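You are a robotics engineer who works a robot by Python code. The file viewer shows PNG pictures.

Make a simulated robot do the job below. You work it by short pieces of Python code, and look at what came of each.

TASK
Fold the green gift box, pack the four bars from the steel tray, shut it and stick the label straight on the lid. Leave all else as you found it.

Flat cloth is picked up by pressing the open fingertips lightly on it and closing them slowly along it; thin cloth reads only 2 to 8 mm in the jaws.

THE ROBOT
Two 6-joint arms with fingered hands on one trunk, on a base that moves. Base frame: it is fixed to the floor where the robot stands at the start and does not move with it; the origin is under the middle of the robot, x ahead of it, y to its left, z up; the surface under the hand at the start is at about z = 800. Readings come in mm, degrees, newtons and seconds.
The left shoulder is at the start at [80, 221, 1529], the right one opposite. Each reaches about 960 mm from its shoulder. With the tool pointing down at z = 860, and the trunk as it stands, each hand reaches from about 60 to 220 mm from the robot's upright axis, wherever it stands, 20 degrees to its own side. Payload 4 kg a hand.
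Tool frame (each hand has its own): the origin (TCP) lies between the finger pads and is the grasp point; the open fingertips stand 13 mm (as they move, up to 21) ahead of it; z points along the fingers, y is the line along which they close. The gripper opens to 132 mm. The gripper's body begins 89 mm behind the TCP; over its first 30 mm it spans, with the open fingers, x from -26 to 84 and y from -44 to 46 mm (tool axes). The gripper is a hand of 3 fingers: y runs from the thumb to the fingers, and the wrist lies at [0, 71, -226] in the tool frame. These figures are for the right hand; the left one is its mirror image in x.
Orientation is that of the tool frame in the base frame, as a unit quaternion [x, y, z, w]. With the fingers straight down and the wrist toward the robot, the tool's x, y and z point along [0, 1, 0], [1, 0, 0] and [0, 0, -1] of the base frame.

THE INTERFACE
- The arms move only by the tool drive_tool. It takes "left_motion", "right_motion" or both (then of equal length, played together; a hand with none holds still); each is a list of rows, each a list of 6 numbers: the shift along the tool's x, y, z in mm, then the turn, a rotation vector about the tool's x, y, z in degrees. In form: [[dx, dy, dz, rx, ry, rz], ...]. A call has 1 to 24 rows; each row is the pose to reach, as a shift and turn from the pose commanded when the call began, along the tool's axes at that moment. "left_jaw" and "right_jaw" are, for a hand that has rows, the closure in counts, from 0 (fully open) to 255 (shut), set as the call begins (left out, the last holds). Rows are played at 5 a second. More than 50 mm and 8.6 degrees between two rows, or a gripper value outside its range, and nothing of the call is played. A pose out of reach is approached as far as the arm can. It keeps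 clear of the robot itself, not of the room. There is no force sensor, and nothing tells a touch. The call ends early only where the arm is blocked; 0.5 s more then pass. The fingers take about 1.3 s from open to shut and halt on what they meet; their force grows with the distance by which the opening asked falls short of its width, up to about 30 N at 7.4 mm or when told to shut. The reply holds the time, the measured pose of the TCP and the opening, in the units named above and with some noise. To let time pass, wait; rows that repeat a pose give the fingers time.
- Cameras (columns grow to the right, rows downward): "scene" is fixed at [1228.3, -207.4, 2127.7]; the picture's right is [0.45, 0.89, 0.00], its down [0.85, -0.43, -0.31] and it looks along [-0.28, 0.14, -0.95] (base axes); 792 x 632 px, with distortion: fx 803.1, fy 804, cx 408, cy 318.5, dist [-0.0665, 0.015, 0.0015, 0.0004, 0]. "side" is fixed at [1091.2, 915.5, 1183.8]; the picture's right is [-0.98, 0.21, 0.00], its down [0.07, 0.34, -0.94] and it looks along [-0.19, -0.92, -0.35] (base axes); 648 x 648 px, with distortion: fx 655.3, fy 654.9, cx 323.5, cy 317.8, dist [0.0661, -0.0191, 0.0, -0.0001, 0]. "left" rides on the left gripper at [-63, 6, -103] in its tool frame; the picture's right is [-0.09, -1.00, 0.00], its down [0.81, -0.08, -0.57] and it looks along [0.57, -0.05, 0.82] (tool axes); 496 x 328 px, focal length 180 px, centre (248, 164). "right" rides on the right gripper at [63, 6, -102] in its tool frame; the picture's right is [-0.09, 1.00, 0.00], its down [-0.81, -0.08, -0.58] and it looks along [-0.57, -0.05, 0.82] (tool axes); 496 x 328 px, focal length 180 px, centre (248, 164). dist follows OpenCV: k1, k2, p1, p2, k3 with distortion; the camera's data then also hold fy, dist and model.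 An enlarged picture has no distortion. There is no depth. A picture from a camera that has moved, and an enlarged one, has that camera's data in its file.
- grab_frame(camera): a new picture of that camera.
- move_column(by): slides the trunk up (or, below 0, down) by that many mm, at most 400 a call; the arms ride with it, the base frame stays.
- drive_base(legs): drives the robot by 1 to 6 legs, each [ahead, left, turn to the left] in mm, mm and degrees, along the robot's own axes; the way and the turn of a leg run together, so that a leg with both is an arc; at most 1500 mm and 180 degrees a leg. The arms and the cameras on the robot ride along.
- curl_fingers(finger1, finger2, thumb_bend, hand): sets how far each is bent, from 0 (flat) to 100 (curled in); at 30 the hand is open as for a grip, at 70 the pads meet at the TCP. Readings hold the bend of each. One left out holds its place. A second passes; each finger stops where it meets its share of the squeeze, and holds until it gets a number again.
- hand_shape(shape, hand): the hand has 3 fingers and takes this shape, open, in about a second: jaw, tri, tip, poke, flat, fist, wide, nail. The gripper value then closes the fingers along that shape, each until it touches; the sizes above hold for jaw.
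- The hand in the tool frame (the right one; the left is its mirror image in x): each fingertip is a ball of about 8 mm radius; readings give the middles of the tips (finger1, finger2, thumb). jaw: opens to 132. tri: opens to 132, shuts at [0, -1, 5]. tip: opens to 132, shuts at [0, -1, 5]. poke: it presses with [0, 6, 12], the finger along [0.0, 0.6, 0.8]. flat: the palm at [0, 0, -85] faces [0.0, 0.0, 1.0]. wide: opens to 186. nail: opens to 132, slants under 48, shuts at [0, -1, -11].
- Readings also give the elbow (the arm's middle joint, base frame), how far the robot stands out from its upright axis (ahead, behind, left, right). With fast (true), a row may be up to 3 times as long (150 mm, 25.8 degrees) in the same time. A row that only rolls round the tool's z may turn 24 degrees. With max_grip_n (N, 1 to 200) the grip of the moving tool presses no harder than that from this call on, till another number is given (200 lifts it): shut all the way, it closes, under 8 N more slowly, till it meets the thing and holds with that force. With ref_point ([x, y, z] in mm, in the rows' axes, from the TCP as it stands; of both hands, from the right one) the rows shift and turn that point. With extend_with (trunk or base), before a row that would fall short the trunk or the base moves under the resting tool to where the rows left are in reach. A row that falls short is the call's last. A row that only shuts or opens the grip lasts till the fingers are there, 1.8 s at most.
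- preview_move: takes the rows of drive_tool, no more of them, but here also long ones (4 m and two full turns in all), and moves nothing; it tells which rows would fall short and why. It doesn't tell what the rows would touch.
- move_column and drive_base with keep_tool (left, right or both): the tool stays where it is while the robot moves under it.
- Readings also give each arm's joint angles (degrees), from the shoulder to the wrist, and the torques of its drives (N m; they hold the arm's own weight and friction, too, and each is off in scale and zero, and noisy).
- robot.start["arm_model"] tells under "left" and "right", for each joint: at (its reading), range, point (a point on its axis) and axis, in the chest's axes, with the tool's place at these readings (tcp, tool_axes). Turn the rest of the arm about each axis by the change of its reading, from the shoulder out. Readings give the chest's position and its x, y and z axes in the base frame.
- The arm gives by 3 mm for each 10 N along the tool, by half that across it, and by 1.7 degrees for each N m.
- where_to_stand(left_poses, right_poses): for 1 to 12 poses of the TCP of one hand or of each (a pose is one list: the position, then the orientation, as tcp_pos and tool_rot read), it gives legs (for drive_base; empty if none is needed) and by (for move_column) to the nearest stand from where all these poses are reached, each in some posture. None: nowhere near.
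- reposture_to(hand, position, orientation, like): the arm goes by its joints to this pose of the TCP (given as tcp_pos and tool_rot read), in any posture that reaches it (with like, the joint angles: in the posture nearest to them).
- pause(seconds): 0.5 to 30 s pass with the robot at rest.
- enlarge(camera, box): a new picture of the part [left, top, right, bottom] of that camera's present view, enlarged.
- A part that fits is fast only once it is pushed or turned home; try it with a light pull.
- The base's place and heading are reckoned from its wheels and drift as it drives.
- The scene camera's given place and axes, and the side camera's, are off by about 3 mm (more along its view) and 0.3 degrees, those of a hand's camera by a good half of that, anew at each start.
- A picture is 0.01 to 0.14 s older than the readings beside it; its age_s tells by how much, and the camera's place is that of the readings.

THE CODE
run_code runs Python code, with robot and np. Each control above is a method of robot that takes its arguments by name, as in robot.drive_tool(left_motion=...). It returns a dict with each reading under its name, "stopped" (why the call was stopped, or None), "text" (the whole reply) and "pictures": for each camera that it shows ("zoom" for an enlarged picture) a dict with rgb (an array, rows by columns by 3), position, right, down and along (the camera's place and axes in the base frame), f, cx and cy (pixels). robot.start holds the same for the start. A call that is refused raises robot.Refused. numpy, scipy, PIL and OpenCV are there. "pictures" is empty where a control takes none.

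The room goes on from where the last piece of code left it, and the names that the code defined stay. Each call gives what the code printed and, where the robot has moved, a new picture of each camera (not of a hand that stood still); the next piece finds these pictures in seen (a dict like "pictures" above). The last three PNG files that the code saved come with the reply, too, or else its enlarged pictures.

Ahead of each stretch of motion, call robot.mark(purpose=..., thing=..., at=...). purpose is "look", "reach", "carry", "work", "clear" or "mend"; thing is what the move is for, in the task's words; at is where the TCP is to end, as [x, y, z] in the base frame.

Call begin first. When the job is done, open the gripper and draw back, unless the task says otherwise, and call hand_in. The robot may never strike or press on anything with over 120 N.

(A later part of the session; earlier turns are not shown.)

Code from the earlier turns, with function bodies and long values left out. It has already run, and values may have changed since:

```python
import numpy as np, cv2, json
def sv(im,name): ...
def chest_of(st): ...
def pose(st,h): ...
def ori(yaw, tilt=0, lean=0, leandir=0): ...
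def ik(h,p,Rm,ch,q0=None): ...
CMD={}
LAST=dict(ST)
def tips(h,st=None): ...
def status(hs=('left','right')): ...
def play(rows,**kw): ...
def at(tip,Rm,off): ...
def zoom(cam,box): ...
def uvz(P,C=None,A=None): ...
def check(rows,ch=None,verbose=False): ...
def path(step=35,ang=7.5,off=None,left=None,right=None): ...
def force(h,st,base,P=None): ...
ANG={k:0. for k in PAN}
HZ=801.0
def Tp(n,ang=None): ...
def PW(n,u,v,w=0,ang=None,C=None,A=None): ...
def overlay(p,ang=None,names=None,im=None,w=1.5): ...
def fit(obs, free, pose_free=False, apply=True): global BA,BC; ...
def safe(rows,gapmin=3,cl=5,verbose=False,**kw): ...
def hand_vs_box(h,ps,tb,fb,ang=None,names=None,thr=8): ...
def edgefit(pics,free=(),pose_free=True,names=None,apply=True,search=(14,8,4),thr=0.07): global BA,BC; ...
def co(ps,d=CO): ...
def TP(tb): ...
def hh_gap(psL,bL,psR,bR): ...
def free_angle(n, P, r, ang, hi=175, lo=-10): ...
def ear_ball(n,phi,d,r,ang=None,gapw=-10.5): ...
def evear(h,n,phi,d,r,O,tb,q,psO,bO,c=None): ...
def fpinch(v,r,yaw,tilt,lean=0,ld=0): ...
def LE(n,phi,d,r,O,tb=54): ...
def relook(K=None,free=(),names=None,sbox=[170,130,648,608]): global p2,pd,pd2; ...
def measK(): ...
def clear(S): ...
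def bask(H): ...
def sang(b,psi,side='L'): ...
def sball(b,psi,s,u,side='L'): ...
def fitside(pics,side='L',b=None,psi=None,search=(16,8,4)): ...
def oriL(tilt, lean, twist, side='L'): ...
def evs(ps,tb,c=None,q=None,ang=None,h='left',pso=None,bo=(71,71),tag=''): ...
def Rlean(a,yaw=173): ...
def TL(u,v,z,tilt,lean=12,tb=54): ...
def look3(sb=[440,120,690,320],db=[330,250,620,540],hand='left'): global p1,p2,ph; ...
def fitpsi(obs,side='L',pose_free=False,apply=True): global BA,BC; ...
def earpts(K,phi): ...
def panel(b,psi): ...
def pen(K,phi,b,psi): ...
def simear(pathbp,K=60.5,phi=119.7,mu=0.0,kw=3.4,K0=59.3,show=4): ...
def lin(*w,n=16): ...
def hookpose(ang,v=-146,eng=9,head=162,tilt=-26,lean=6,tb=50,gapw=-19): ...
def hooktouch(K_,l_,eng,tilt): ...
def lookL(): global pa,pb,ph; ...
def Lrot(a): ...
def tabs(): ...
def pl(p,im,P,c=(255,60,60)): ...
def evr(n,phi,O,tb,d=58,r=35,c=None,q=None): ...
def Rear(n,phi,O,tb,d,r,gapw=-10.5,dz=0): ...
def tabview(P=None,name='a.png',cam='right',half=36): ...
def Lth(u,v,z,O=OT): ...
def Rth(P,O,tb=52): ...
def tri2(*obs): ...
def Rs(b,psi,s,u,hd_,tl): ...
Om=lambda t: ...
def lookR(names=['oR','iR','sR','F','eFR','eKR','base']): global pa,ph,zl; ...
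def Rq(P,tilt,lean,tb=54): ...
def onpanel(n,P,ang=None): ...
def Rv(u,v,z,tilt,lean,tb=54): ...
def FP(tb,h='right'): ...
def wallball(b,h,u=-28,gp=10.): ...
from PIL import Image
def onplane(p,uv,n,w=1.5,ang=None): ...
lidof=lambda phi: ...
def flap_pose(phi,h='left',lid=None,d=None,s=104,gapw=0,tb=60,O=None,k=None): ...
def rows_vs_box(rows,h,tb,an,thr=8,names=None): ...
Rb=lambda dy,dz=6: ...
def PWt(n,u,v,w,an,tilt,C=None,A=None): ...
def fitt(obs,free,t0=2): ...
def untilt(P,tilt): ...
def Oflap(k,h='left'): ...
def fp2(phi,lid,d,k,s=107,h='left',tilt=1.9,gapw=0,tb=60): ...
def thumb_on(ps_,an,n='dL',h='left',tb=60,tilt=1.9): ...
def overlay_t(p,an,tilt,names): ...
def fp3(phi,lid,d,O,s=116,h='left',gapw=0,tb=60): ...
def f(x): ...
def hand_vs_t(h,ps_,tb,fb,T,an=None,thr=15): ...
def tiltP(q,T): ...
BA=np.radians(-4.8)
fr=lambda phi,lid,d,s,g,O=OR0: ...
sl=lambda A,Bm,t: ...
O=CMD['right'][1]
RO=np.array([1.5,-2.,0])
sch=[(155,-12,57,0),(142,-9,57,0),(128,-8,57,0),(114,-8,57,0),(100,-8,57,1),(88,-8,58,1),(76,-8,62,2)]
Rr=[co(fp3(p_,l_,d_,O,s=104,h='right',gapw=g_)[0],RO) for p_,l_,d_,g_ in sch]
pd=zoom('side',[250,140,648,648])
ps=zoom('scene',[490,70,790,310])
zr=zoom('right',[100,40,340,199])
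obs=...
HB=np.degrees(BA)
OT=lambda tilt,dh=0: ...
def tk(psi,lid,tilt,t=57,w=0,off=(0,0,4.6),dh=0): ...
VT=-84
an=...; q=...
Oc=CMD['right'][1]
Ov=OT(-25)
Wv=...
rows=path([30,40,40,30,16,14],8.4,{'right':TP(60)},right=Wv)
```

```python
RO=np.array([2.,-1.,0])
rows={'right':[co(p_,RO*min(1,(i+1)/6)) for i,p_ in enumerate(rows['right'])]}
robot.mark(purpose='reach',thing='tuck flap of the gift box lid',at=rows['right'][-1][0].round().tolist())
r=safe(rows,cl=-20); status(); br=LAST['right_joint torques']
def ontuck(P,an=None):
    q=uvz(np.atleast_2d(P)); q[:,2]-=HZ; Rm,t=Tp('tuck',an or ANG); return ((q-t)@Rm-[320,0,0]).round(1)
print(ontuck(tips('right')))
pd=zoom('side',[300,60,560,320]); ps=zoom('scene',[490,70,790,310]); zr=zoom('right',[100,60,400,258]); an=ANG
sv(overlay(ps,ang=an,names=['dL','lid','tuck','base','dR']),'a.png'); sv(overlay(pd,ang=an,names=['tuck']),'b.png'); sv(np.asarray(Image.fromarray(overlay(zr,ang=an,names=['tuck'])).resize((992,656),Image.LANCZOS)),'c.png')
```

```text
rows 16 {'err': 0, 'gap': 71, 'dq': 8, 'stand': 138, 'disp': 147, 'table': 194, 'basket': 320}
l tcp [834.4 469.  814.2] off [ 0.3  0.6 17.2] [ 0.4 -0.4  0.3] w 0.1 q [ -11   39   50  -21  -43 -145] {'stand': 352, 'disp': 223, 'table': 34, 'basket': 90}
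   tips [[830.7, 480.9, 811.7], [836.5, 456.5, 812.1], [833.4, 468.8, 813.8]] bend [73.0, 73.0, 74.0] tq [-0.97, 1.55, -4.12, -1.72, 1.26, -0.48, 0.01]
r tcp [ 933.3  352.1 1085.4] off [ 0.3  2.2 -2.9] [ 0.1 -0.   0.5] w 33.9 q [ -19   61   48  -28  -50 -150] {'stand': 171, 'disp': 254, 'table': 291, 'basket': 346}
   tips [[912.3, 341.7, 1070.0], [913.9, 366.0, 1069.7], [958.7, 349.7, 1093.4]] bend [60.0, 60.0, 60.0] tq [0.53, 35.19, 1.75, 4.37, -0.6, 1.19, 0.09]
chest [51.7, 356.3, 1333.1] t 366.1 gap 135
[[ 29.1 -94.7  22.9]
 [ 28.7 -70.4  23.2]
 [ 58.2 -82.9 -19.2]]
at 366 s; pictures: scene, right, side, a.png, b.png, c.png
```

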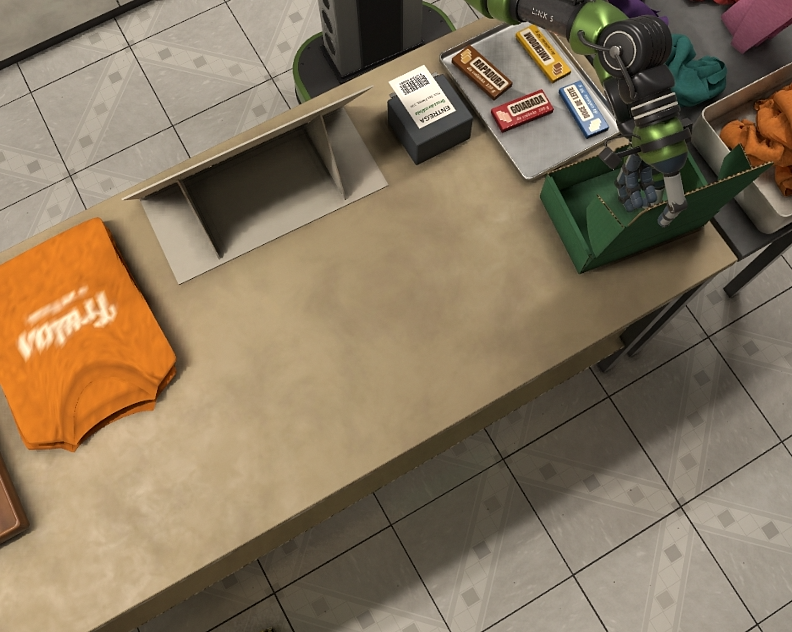

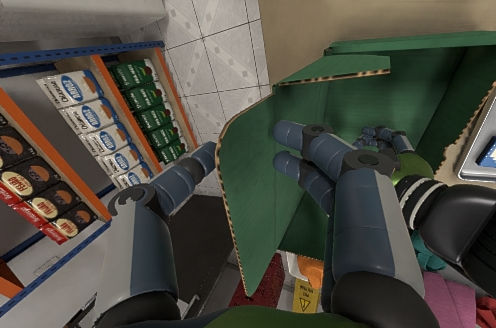

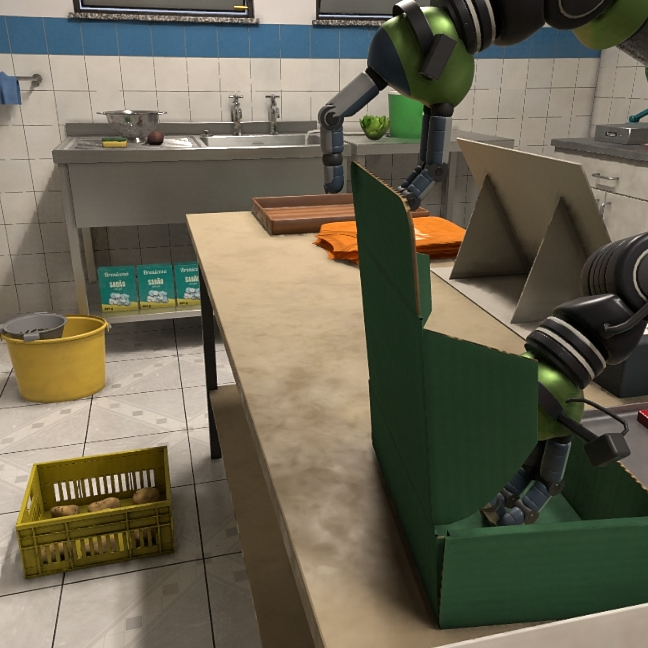

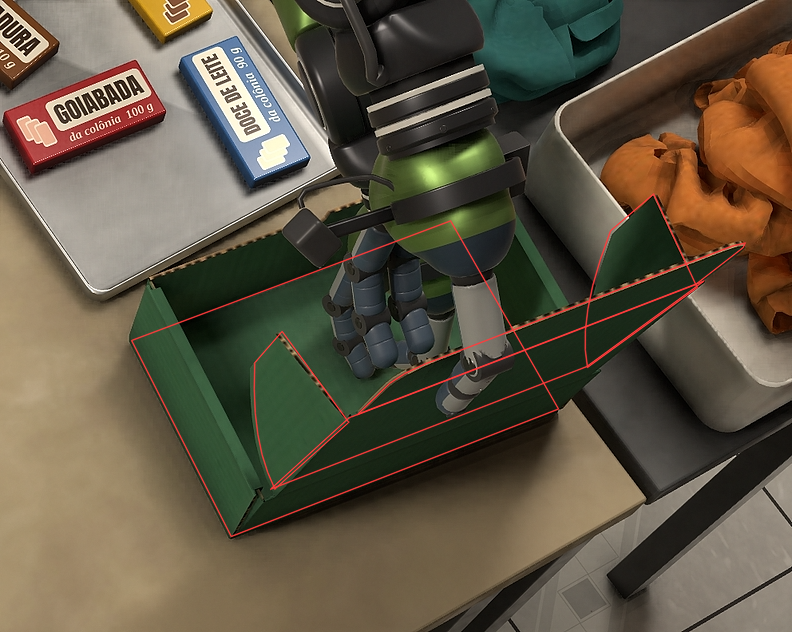

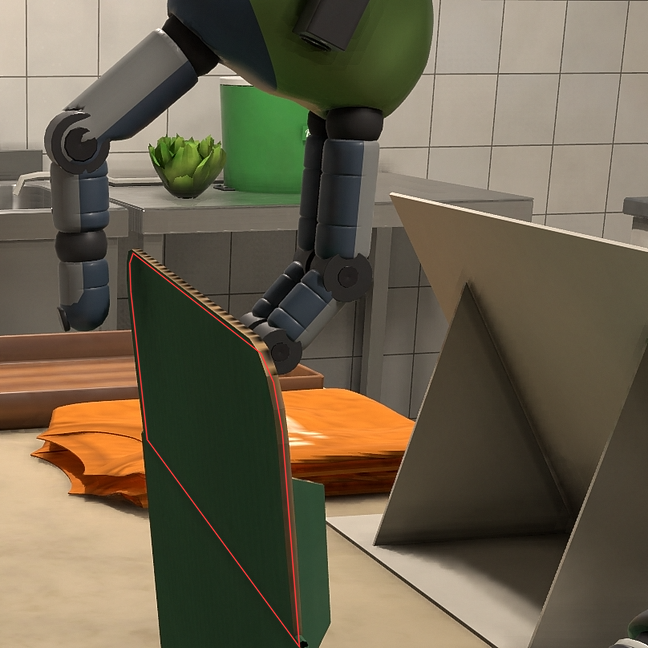

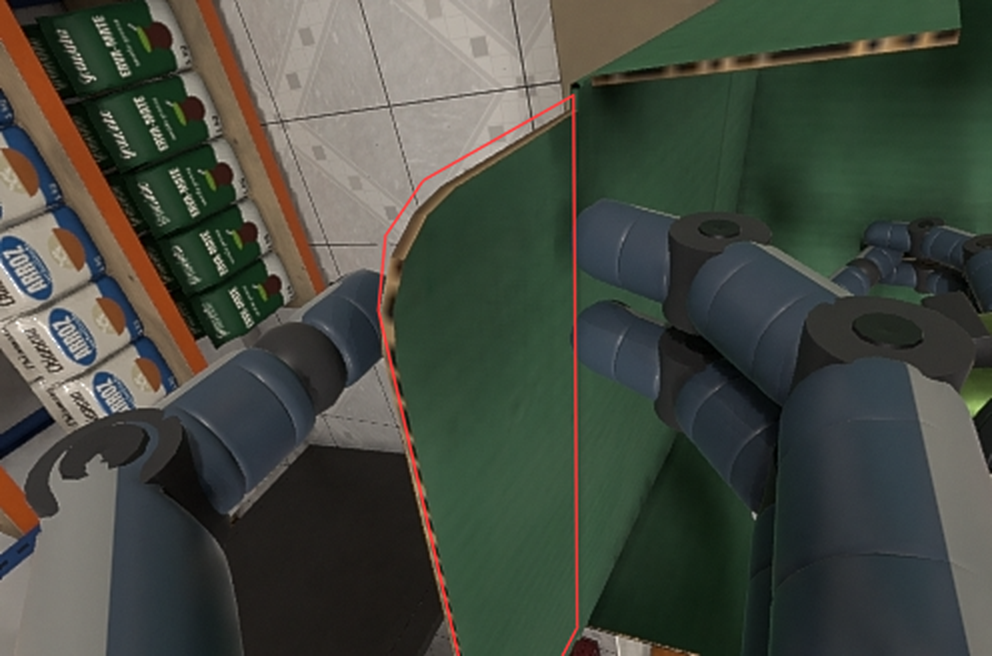

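```python
RO=np.array([0,-2.,1.])
pc,an=tk(2,13,-25,t=54)
Wv=[co(tk(1,1,-25,t=59,w=-9.7,off=TP(60))[0],RO),co(tk(2,6,-25,t=59,w=-9.7,off=TP(60))[0],RO),co(pc,RO)]
rows=path(22,8,None,right=Wv)
robot.mark(purpose='work',thing='tuck flap of the gift box lid: pinch it to fold it',at=Wv[-1][0].round().tolist())
r=safe(rows,cl=-20); r=play({'right':[CMD['right']]},right_jaw=255,max_grip_n=24); status(['right']); print(force('right',LAST,br)); print(ontuck(tips('right'),an))
pd=zoom('side',[330,60,590,320]); ps=zoom('scene',[490,70,790,310]); zr=zoom('right',[100,60,400,258])
sv(overlay(ps,ang=an,names=['dL','lid','tuck','base','dR']),'a.png'); sv(overlay(pd,ang=an,names=['tuck','lid']),'b.png'); sv(np.asarray(Image.fromarray(overlay(zr,ang=an,names=['tuck'])).resize((992,656),Image.LANCZOS)),'c.png')
```

```text
rows 4 {'err': 0, 'gap': 94, 'dq': 7, 'stand': 164, 'disp': 189, 'table': 236, 'basket': 343}
r tcp [ 861.7  356.4 1090.3] off [-2.3  1.9 -4.5] [0.2 0.  0.4] w 10.1 q [ -22   49   74  -27  -63 -155] {'stand': 165, 'disp': 185, 'table': 232, 'basket': 338}
   tips [[863.6, 344.1, 1089.6], [865.5, 368.2, 1089.7], [876.9, 354.6, 1096.4]] bend [74.0, 74.0, 63.0] tq [0.21, 32.97, 1.66, 4.61, -0.41, 1.08, 0.0]
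chest [51.6, 356.2, 1333.2] t 369.8 gap 
(array([-0.7,  0.1, -0.5]), array([ 0.1,  1.7, -0.5, -0.1, -0.1,  0.1]))
[[ 54.2 -96.4   1.2]
 [ 54.4 -72.2   1.3]
 [ 58.1 -84.8 -12.4]]
at 370 s; pictures: scene, right, side, a.png, b.png, c.png
```

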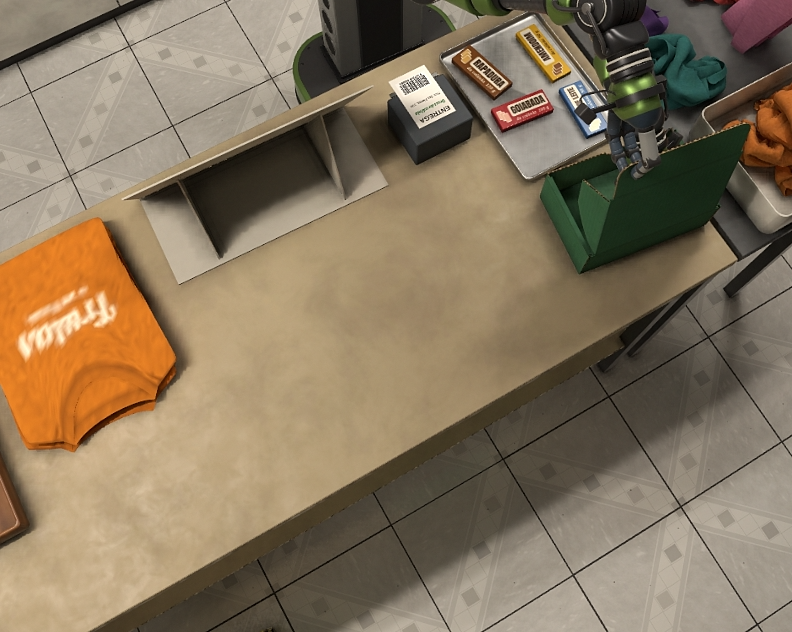

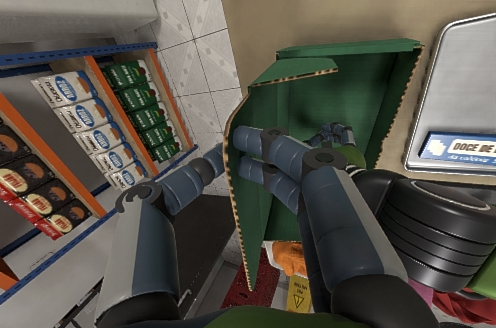

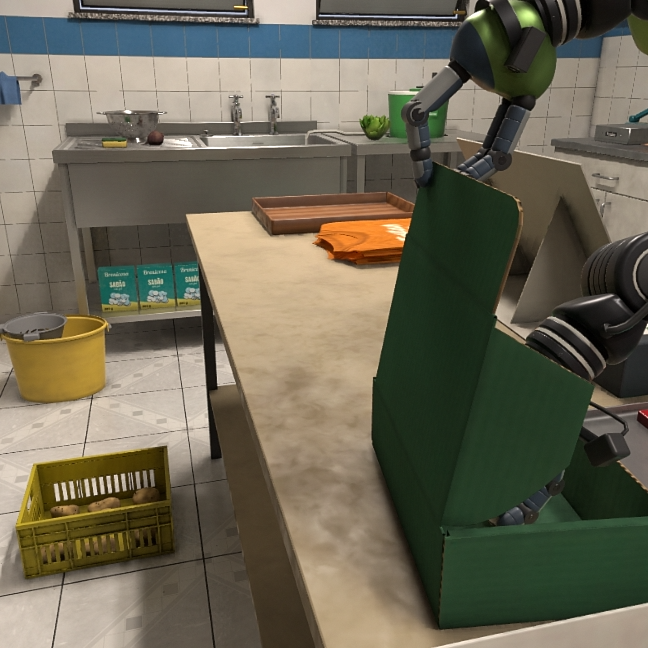

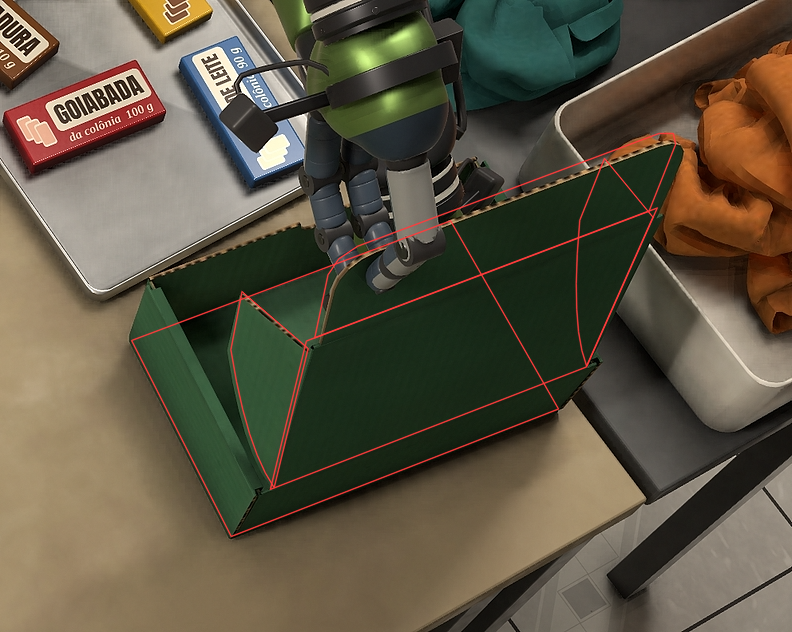

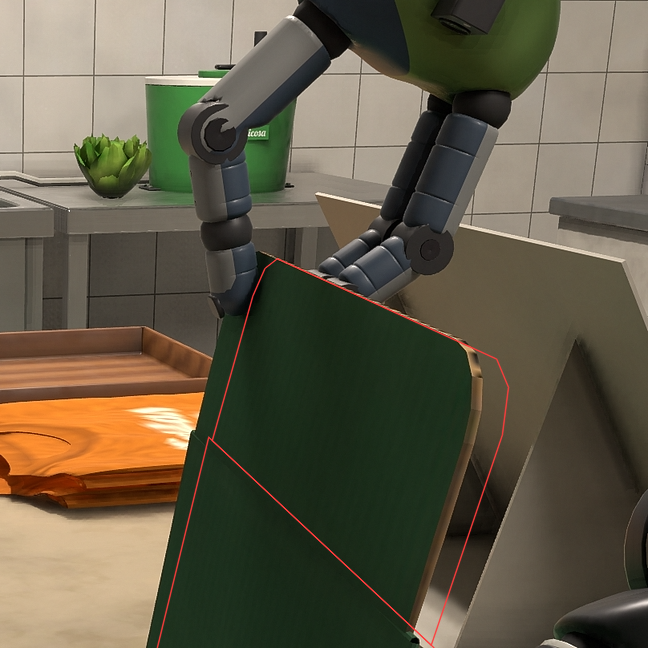

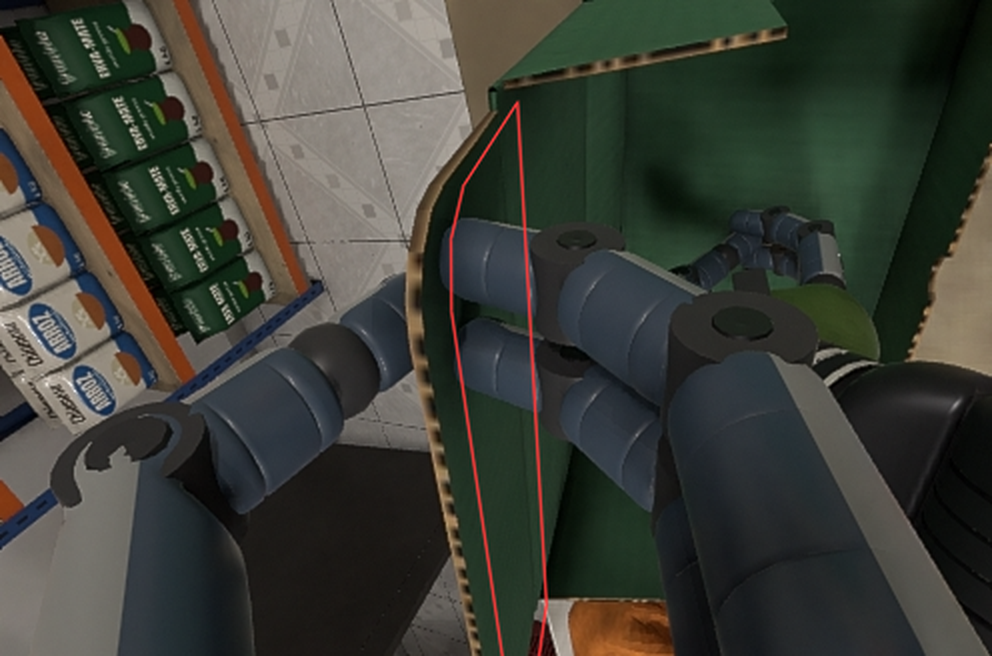

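```python
ANG.update(lid=10.5,tuck=1); OFFP=np.array([0,-12.5,4.3]); pm=pose(LAST,'right'); t0=ontuck(pm[0]+pm[1]@OFFP)[0]; print(t0)
RO=CMD['right'][0]-tk(1,10.5,-25,t=t0[0],off=OFFP)[0][0]; print(RO)
sch=[(6,9.5,-29),(11,8.3,-33),(20,6,-39),(30,3.5,-45),(38,1.5,-49),(46,-0.5,-52)]
Rr=[co(tk(*s_,t=t0[0],off=OFFP)[0],RO) for s_ in sch]; an=tk(*sch[-1])[1]
robot.mark(purpose='work',thing='tuck flap of the gift box lid: fold it',at=Rr[-1][0].round().tolist())
r=safe({'right':Rr},cl=-20); status(['right']); print(force('right',LAST,br)); print(ontuck(tips('right'),an))
pd=zoom('side',[330,60,590,320]); ps=zoom('scene',[490,70,790,310]); zr=zoom('right',[100,60,400,258])
sv(overlay(ps,ang=an,names=['dL','lid','tuck','base','dR']),'a.png'); sv(overlay(pd,ang=an,names=['tuck','lid']),'b.png'); sv(np.asarray(Image.fromarray(overlay(zr,ang=an,names=['tuck'])).resize((992,656),Image.LANCZOS)),'c.png')
```

```text
[ 54.4 -84.2   1.1]
[ 1.1 -2.1  4.3]
rows 6 {'err': 0, 'gap': 55, 'dq': 6, 'stand': 166, 'disp': 126, 'table': 163, 'basket': 301}
r tcp [ 864.9  356.1 1080.8] off [-3.3  1.9  4.4] [-0.  -0.1  0.4] w 10.4 q [ -24   34   82  -54  -37 -134] {'stand': 173, 'disp': 128, 'table': 164, 'basket': 305}
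   tips [[867.0, 344.3, 1082.5], [868.3, 366.6, 1082.5], [878.4, 354.8, 1093.8]] bend [75.0, 75.0, 62.0] tq [-1.17, 17.94, 1.78, 0.44, 0.91, -0.29, 0.2]
chest [48.0, 354.7, 1333.9] t 371.3 gap 
(array([ -8.3,   2.2, -10.1]), array([-1.8,  7.8, -1.1,  0. , -0.3,  0. ]))
[[ 63.7 -95.9   5.1]
 [ 64.1 -73.6   5.5]
 [ 64.7 -84.6 -10.3]]
at 371 s; pictures: scene, right, side, a.png, b.png, c.png
```

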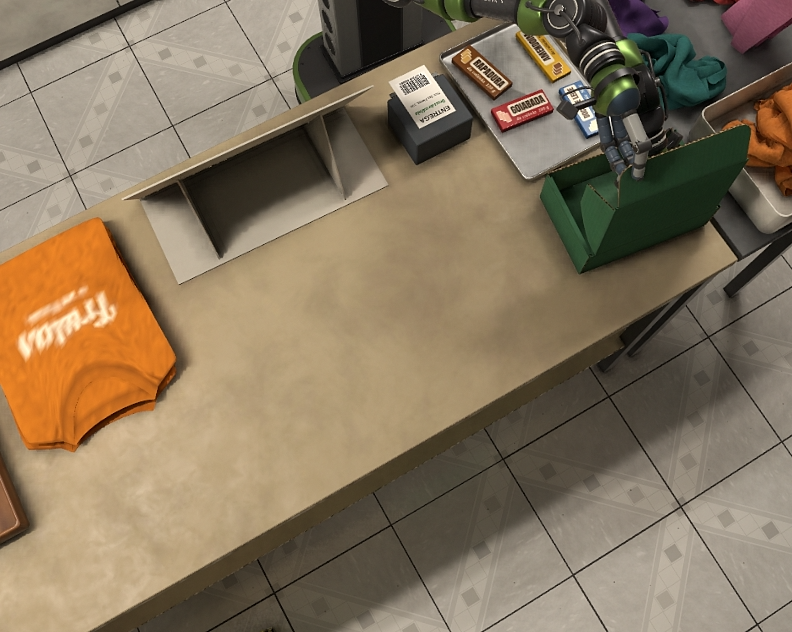

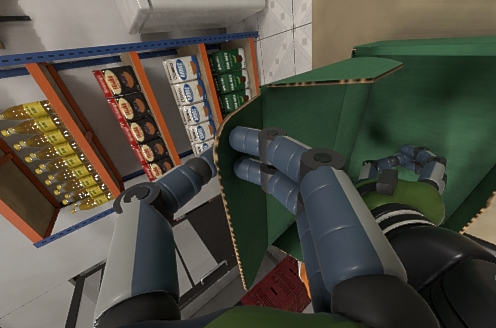

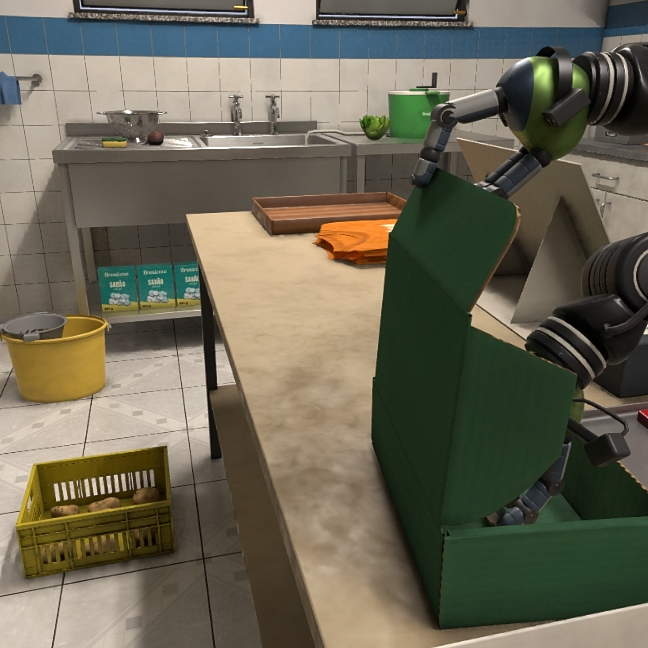

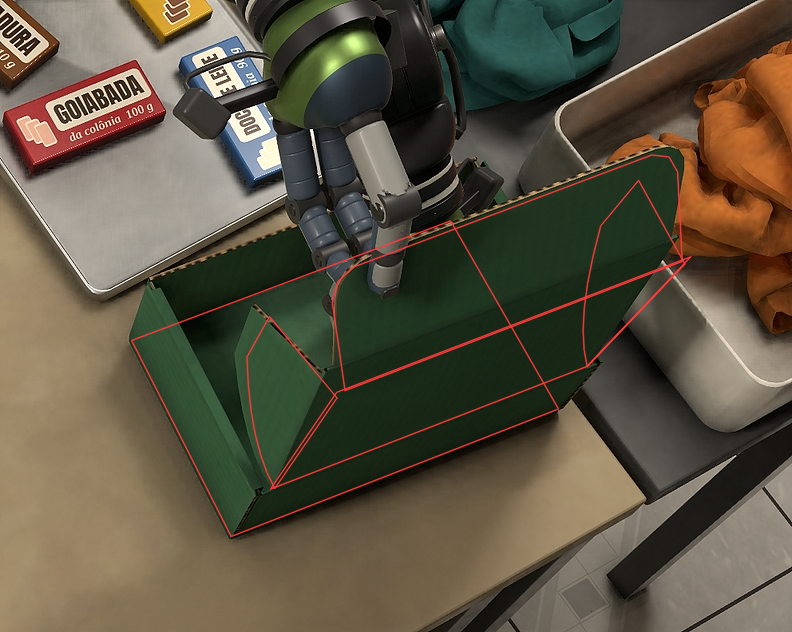

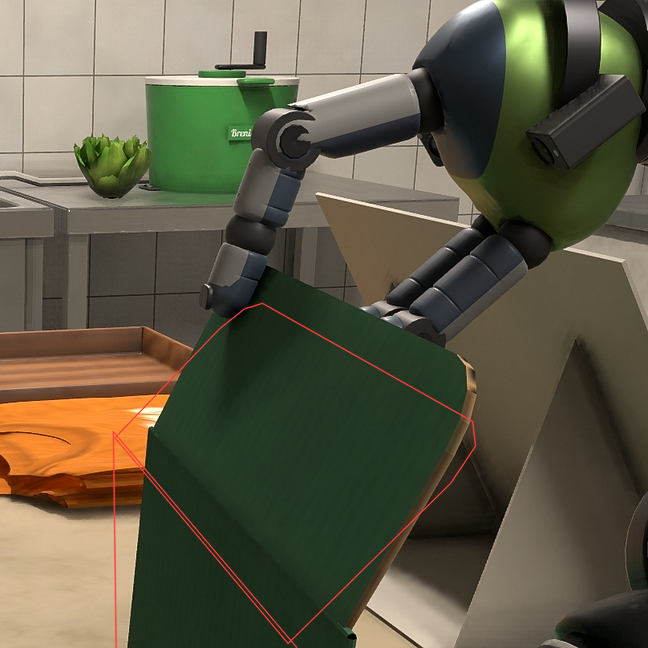

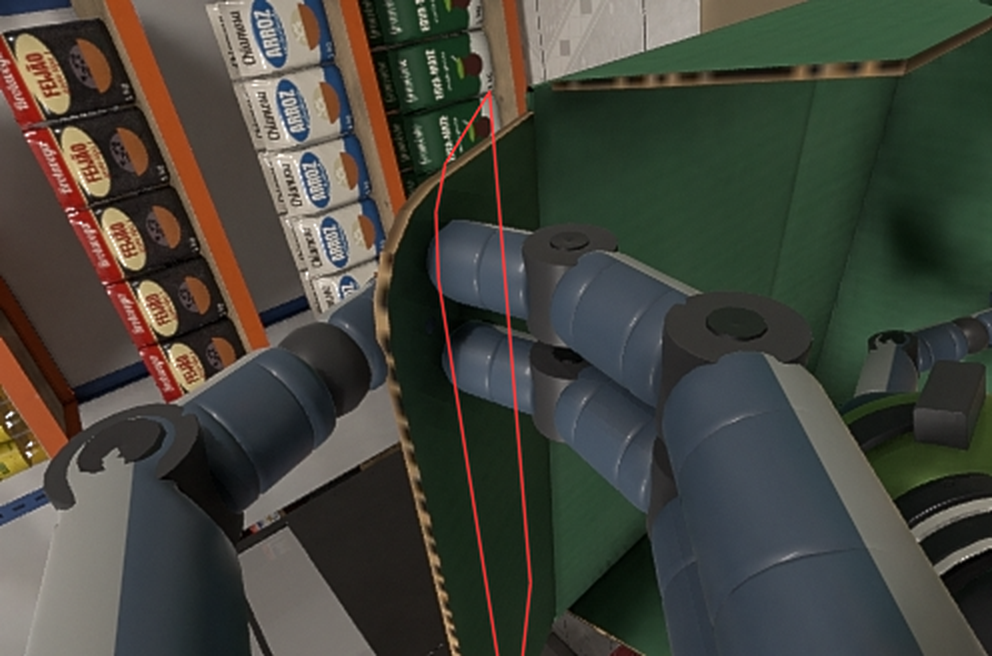

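```python
obs=[(pd,np.array([352,632.]),'lid',320,117.5,0),(pd,np.array([153,428.]),'lid',320,-117.5,0),(pd,np.array([472,392.]),'tuck',376,112,0),(ps,np.array([330,367.]),'lid',320,-117.5,0)]
ANG.update(lid=5,tuck=20); fit(obs,['lid','tuck']); print(ontuck(tips('right')))
sch=[(52,0,-53),(58,0,-53),(64,-1,-53)]
Rr=[co(tk(*s_,t=t0[0],off=OFFP)[0],RO) for s_ in sch]; an=tk(*sch[-1])[1]; print([ (p_[0]-CMD['right'][0]).round() for p_ in Rr])
robot.mark(purpose='work',thing='tuck flap of the gift box lid: fold it',at=Rr[-1][0].round().tolist())
r=safe({'right':Rr},cl=-20); status(['right']); print(force('right',LAST,br)); print(ontuck(tips('right'),an))
pd=zoom('side',[330,60,590,320]); ps=zoom('scene',[490,70,790,310]); zr=zoom('right',[100,60,400,258])
sv(overlay(ps,ang=an,names=['dL','lid','tuck','base','dR']),'a.png'); sv(overlay(pd,ang=an,names=['tuck','lid']),'b.png'); sv(np.asarray(Image.fromarray(overlay(zr,ang=an,names=['tuck'])).resize((992,656),Image.LANCZOS)),'c.png')
```

```text
{'lid': np.float64(5.9), 'tuck': np.float64(18.4)} [] res [ 1.9  3.3  0.8  1.1 -4.7 11.1 -4.1  0.8]
[[ 51.  -95.9  11.1]
 [ 51.2 -73.6  11.6]
 [ 57.4 -84.6  -2.9]]
[array([-5.,  0., -5.]), array([-9.,  1., -9.]), array([ -9.,   1., -13.])]
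rows 3 {'err': 0, 'gap': 41, 'dq': 3, 'stand': 174, 'disp': 125, 'table': 156, 'basket': 287}
r tcp [ 856.9  356.7 1066.1] off [-2.7  1.8  3.1] [ 0.2 -0.4  0.6] w 10.1 q [ -25   32   83  -58  -36 -129] {'stand': 175, 'disp': 123, 'table': 153, 'basket': 289}
   tips [[859.5, 344.3, 1067.6], [861.2, 368.7, 1067.6], [868.1, 355.9, 1079.1]] bend [75.0, 75.0, 62.0] tq [-0.75, 19.36, 1.72, 1.39, 0.51, 0.13, 0.25]
chest [48.3, 354.6, 1333.7] t 372.3 gap 
(array([-8.8,  1.8, -8. ]), array([-2. ,  7.9, -1. ,  0.2, -0.3, -0.1]))
[[ 62.8 -96.6   2.9]
 [ 63.2 -72.1   3.1]
 [ 61.8 -84.3 -10.7]]
at 372 s; pictures: scene, right, side, a.png, b.png, c.png
```

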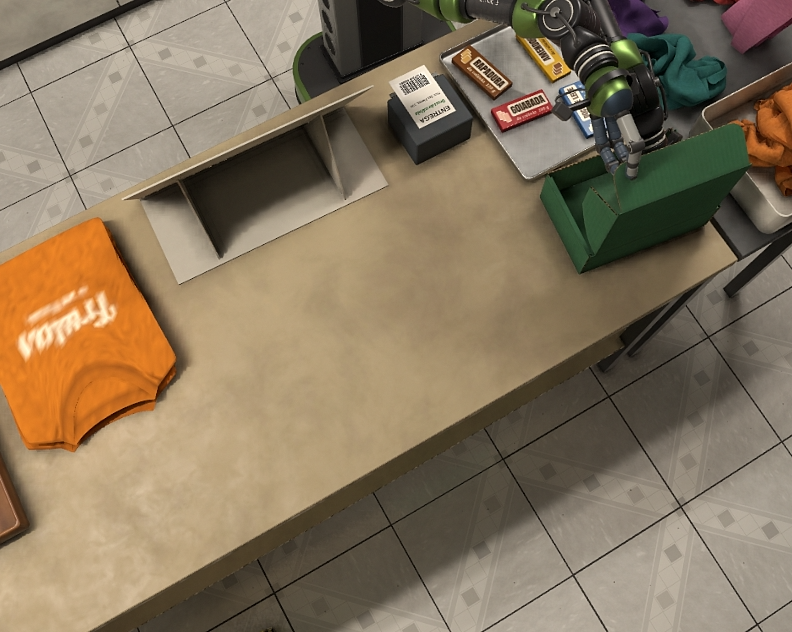

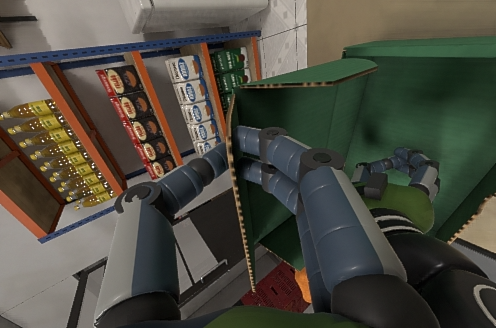

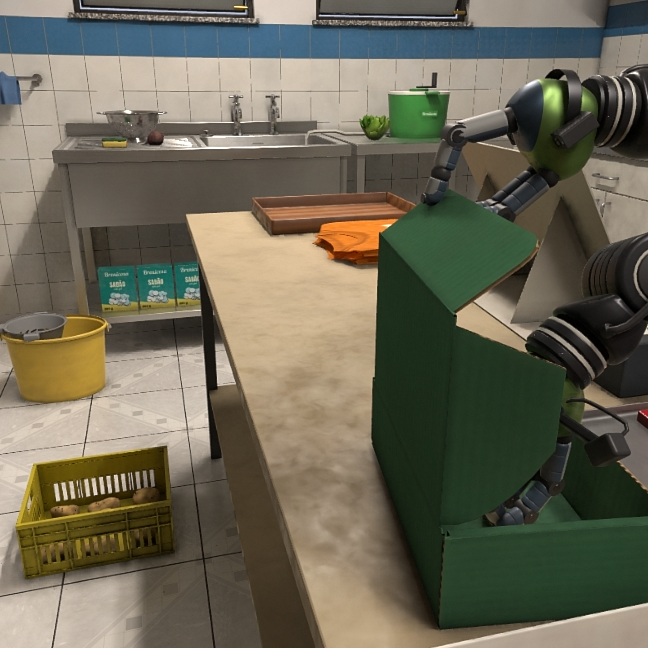

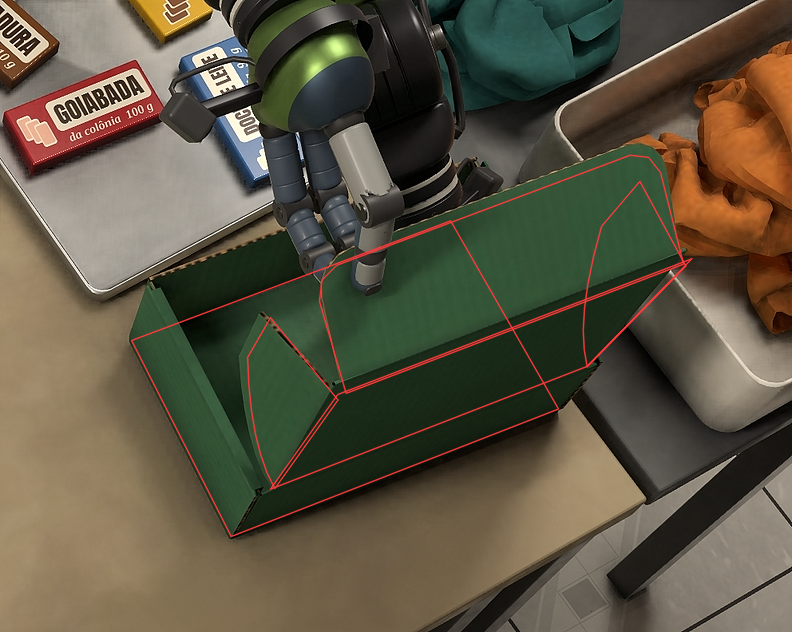

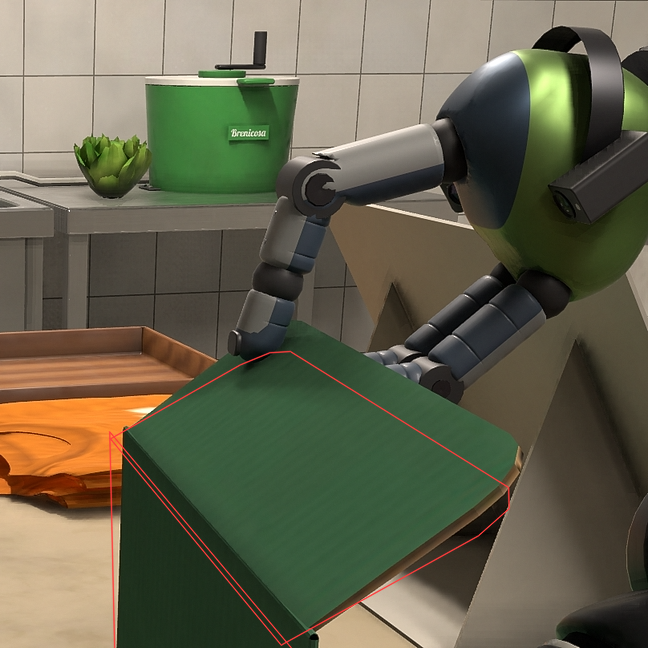

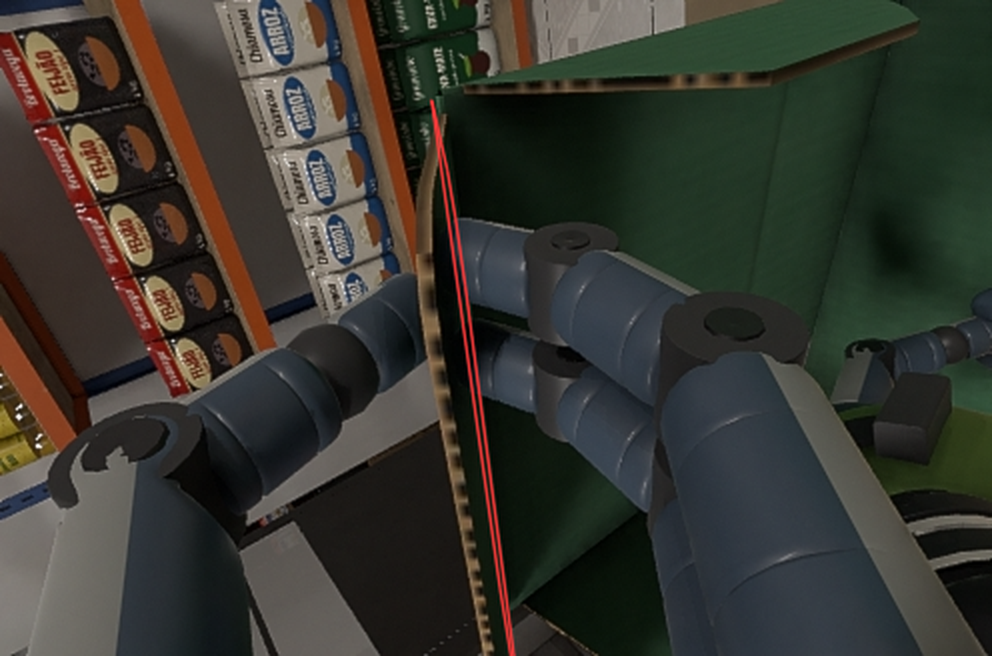

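```python
obs=[(pd,np.array([314,634.]),'lid',320,117.5,0),(pd,np.array([127,429.]),'lid',320,-117.5,0),(pd,np.array([521,458.]),'tuck',387,107,0),(ps,np.array([338,383.]),'lid',320,-117.5,0)]
ANG.update(lid=2,tuck=52); fit(obs,['lid','tuck']); print(ontuck(tips('right')))
sch=[(72,-1,-53),(80,-1,-53)]
Rr=[co(tk(*s_,t=t0[0],off=OFFP)[0],RO) for s_ in sch]
RO2=np.array([2.,-2,0])
sch2=[(80,1,-51),(92,0,-47),(104,-1,-44),(116,-2,-41),(128,-4,-39),(140,-6,-38),(150,-8,-37)]
Rr2=[]
for i,s_ in enumerate(sch2):
    p_,an=tk(*s_,t=55,w=-9,off=TP(60),dh=min(4,i)); Rr2.append(co(p_,RO2)); print(s_,hand_vs_box('right',p_,60,60,an,thr=12))
print([(b[0]-a[0]).round() for a,b in zip([CMD['right']]+Rr+Rr2,Rr+Rr2)])
check({'right':Rr+Rr2})
robot.mark(purpose='work',thing='tuck flap of the gift box lid: fold it',at=Rr2[-1][0].round().tolist())
r=safe({'right':Rr},cl=-20); r=safe({'right':Rr2},cl=-20,right_jaw=190); status(); print(force('right',LAST,br)); print(ontuck(tips('right'),an))
pd=zoom('side',[250,140,648,648]); ps=zoom('scene',[490,70,790,310]); zr=zoom('right',[100,60,400,258])
sv(overlay(ps,ang=an,names=['dL','lid','tuck','base','dR']),'a.png'); sv(overlay(pd,ang=an,names=['tuck','lid']),'b.png'); sv(np.asarray(Image.fromarray(overlay(zr,ang=an,names=['tuck'])).resize((992,656),Image.LANCZOS)),'c.png')
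```

```text
{'lid': np.float64(1.9), 'tuck': np.float64(50.2)} [] res [ 0.7  2.9 -0.2  0.6 -1.5  1.  -3.6  0.7]
[[ 54.7 -96.6   9.6]
 [ 55.1 -72.1   9.9]
 [ 56.2 -84.3  -4. ]]
(80, 1, -51) {'thumb/tuck': -1}
(92, 0, -47) {'thumb/tuck': -1}
(104, -1, -44) {'thumb/tuck': -1}
(116, -2, -41) {'thumb/tuck': -1}
(128, -4, -39) {'thumb/tuck': -1}
(140, -6, -38) {'thumb/tuck': -1}
(150, -8, -37) {'thumb/tuck': -1}
[array([-3.,  0., -7.]), array([-2.,  0., -7.]), array([-12.,   1.,  -7.]), array([-1., -0., -9.]), array([  1.,  -0., -10.]), array([  3.,  -1., -10.]), array([ 8., -1., -9.]), array([10., -1., -9.]), array([10., -1., -7.])]
rows 9 {'err': 0, 'gap': 31, 'dq': 7, 'stand': 161, 'disp': 121, 'table': 146, 'basket': 276}
rows 2 {'err': 0, 'gap': 31, 'dq': 1, 'stand': 176, 'disp': 122, 'table': 150, 'basket': 276}
rows 7 {'err': 0, 'gap': 33, 'dq': 7, 'stand': 161, 'disp': 121, 'table': 146, 'basket': 276}
l tcp [835.9 468.4 814.5] off [ 1.8 -0.  17.5] [ 0.3 -0.9  0.1] w 0.1 q [ -11   39   50  -22  -43 -145] {'stand': 350, 'disp': 220, 'table': 32, 'basket': 91}
   tips [[832.3, 480.3, 812.0], [838.0, 455.8, 812.4], [834.9, 468.2, 814.1]] bend [73.0, 73.0, 74.0] tq [-0.23, 1.05, -3.29, -1.73, 1.06, -0.98, -0.04]
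r tcp [870.4 354.3 989.4] off [-3.   2.   0.5] [-0.  -0.6  0.4] w 42.8 q [ -22   36   72  -37  -38 -144] {'stand': 162, 'disp': 130, 'table': 170, 'basket': 277}
   tips [[853.9, 342.9, 970.9], [854.8, 365.8, 971.3], [901.8, 354.4, 1006.6]] bend [60.0, 60.0, 54.0] tq [1.3, 25.8, 1.64, 3.1, -0.11, 0.13, 0.06]
chest [48.6, 355.4, 1332.9] t 375.3 gap 39
(array([-4.6, -0.4, -3.9]), array([-1.5,  4.8, -1.1, -0.1, -0.2, -0. ]))
[[103.3 -98.4 -19.4]
 [103.7 -75.5 -20.5]
 [ 45.8 -83.   -6.6]]
at 376 s; pictures: scene, right, side, a.png, b.png, c.png
```

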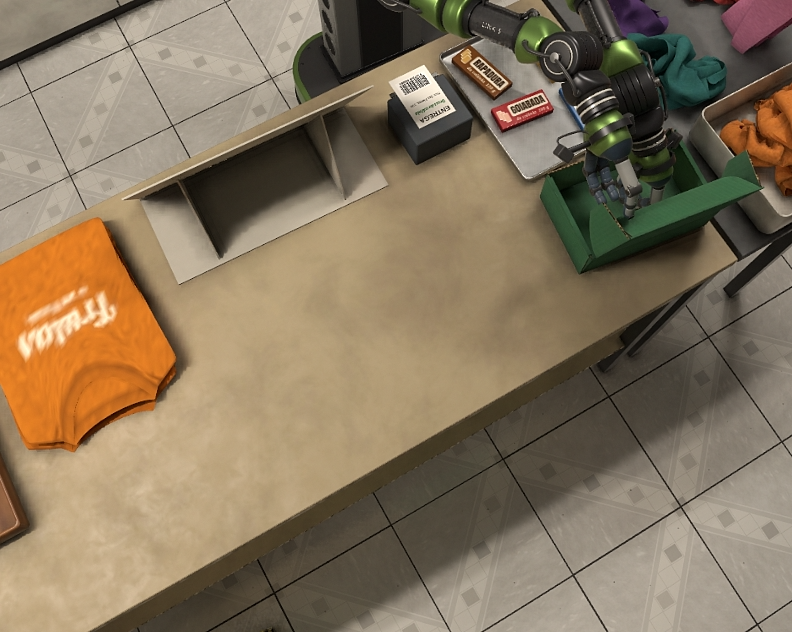

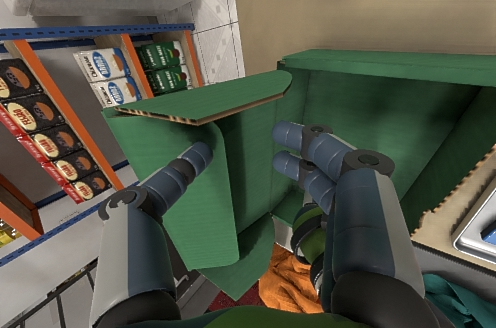

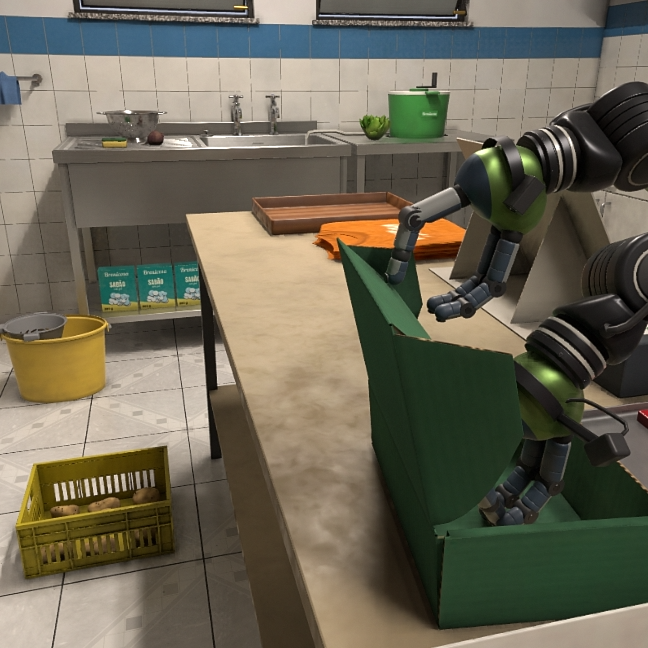

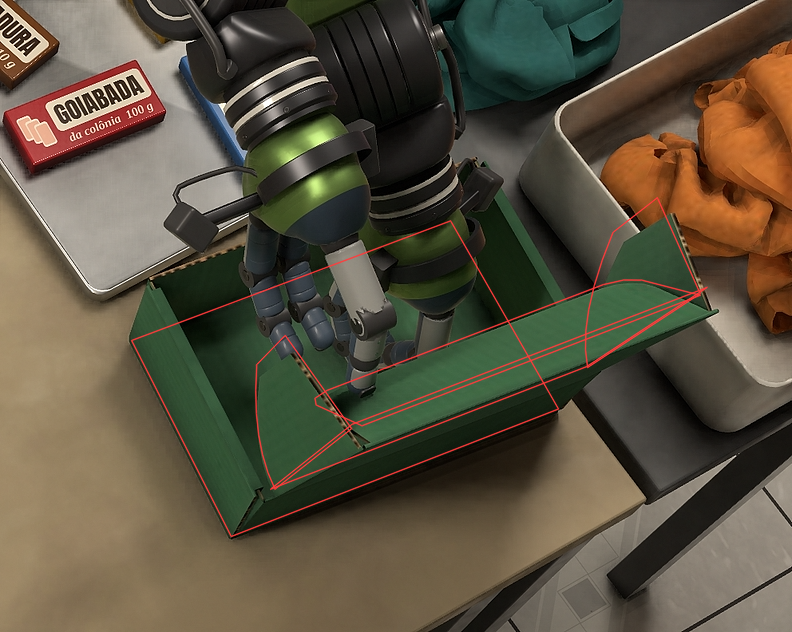

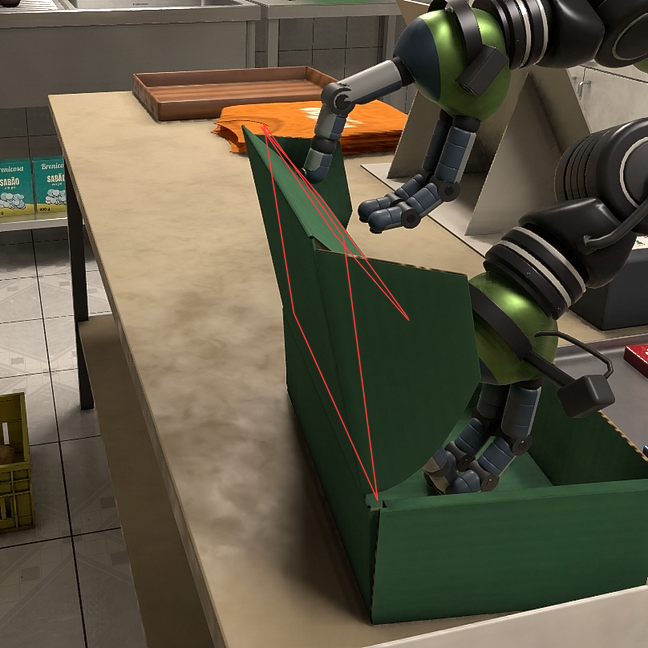

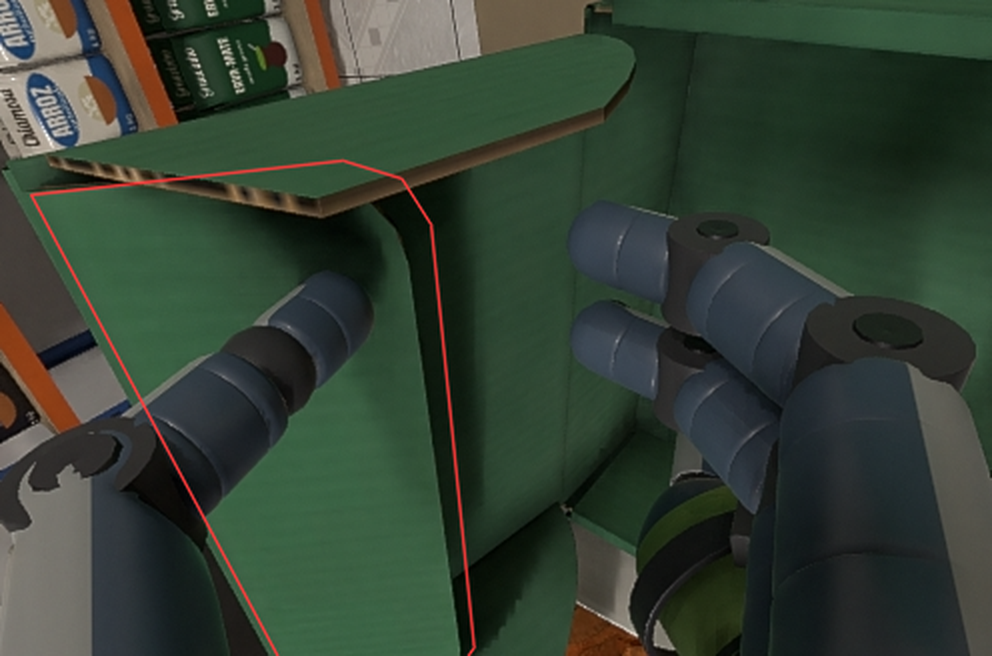

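```python
obs=[(pd,np.array([311,238.]),'lid',320,117.5,0),(pd,np.array([243,126.]),'lid',320,-117.5,0),(ps,np.array([364,447.]),'lid',320,-117.5,0),(ps,np.array([717,312.]),'lid',320,117.5,0),(zr,np.array([410,270.])/2,'tuck',392,-96,-1.5),(zr,np.array([452,585.])/2,'tuck',392,96,-1.5)]
ANG.update(lid=-13,tuck=147); fit(obs,['lid','tuck']); print(ontuck(tips('right')))
O=CMD['right'][1]; T54=TP(54)
def tk2(psi,lid,t=52,w=-9.5,O=O):
    an={**ANG,'tuck':psi,'lid':lid}; return at(PW('tuck',320+t,VT,w,an),O,T54),an
print(tk2(ANG['tuck'],ANG['lid'])[0][0]-CMD['right'][0])
sch=[(135,-10),(118,-7),(101,-6),(85,-6),(70,-6),(56,-6)]
Rr=[]
for s_ in sch:
    p_,an=tk2(*s_); Rr.append(co(p_,RO2)); print(s_,hand_vs_box('right',p_,54,60,an,thr=14),hand_vs_box('right',p_,54,60,{**an,'tuck':max(80,s_[0])},thr=14))
robot.mark(purpose='clear',thing='tuck flap of the gift box lid',at=Rr[-1][0].round().tolist())
r=safe({'right':Rr},cl=-20); status(['right']); an={**ANG,'tuck':76,'lid':-6}
pd=zoom('side',[250,140,648,648]); ps=zoom('scene',[490,70,790,310]); zr=zoom('right',[100,60,400,258])
sv(overlay(ps,ang=an,names=['dL','lid','tuck','base','dR']),'a.png'); sv(overlay(pd,ang=an,names=['tuck','lid']),'b.png'); sv(np.asarray(Image.fromarray(overlay(zr,ang=an,names=['tuck'])).resize((992,656),Image.LANCZOS)),'c.png')
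```

```text
{'lid': np.float64(-12.8), 'tuck': np.float64(162.2)} [] res [  1.    2.6   0.5   1.4  -1.4   0.3  -0.1  -1.3  -4.5 -19.   -0.9  11.4]
[[104.6 -98.4 -45.2]
 [104.8 -75.5 -46.3]
 [ 49.2 -83.  -25.1]]
[  9.1   0.5 -11.2]
(135, -10) {'thumb/tuck': 0} {'thumb/tuck': 0}
(118, -7) {'thumb/tuck': -1} {'thumb/tuck': -1}
(101, -6) {'thumb/tuck': -1} {'thumb/tuck': -1}
(85, -6) {'thumb/tuck': 0} {'thumb/tuck': 0}
(70, -6) {'thumb/tuck': -1} {'thumb/tuck': 8}
(56, -6) {'thumb/tuck': -1} {'fing/tuck': 10}
rows 6 {'err': 0, 'gap': 48, 'dq': 4, 'stand': 162, 'disp': 127, 'table': 166, 'basket': 281}
r tcp [ 868.6  350.4 1058.9] off [-1.  -1.7 -3.1] [0.1 0.  0.3] w 35.9 q [ -22   39   79  -30  -46 -153] {'stand': 161, 'disp': 142, 'table': 185, 'basket': 316}
   tips [[851.9, 339.1, 1040.5], [851.5, 362.9, 1040.7], [894.2, 350.6, 1072.8]] bend [60.0, 60.0, 58.0] tq [-0.12, 30.16, 1.79, 4.79, -0.46, 1.09, 0.02]
chest [49.2, 355.4, 1334.1] t 377.8 gap
at 378 s; pictures: scene, right, side, a.png, b.png, c.png
```

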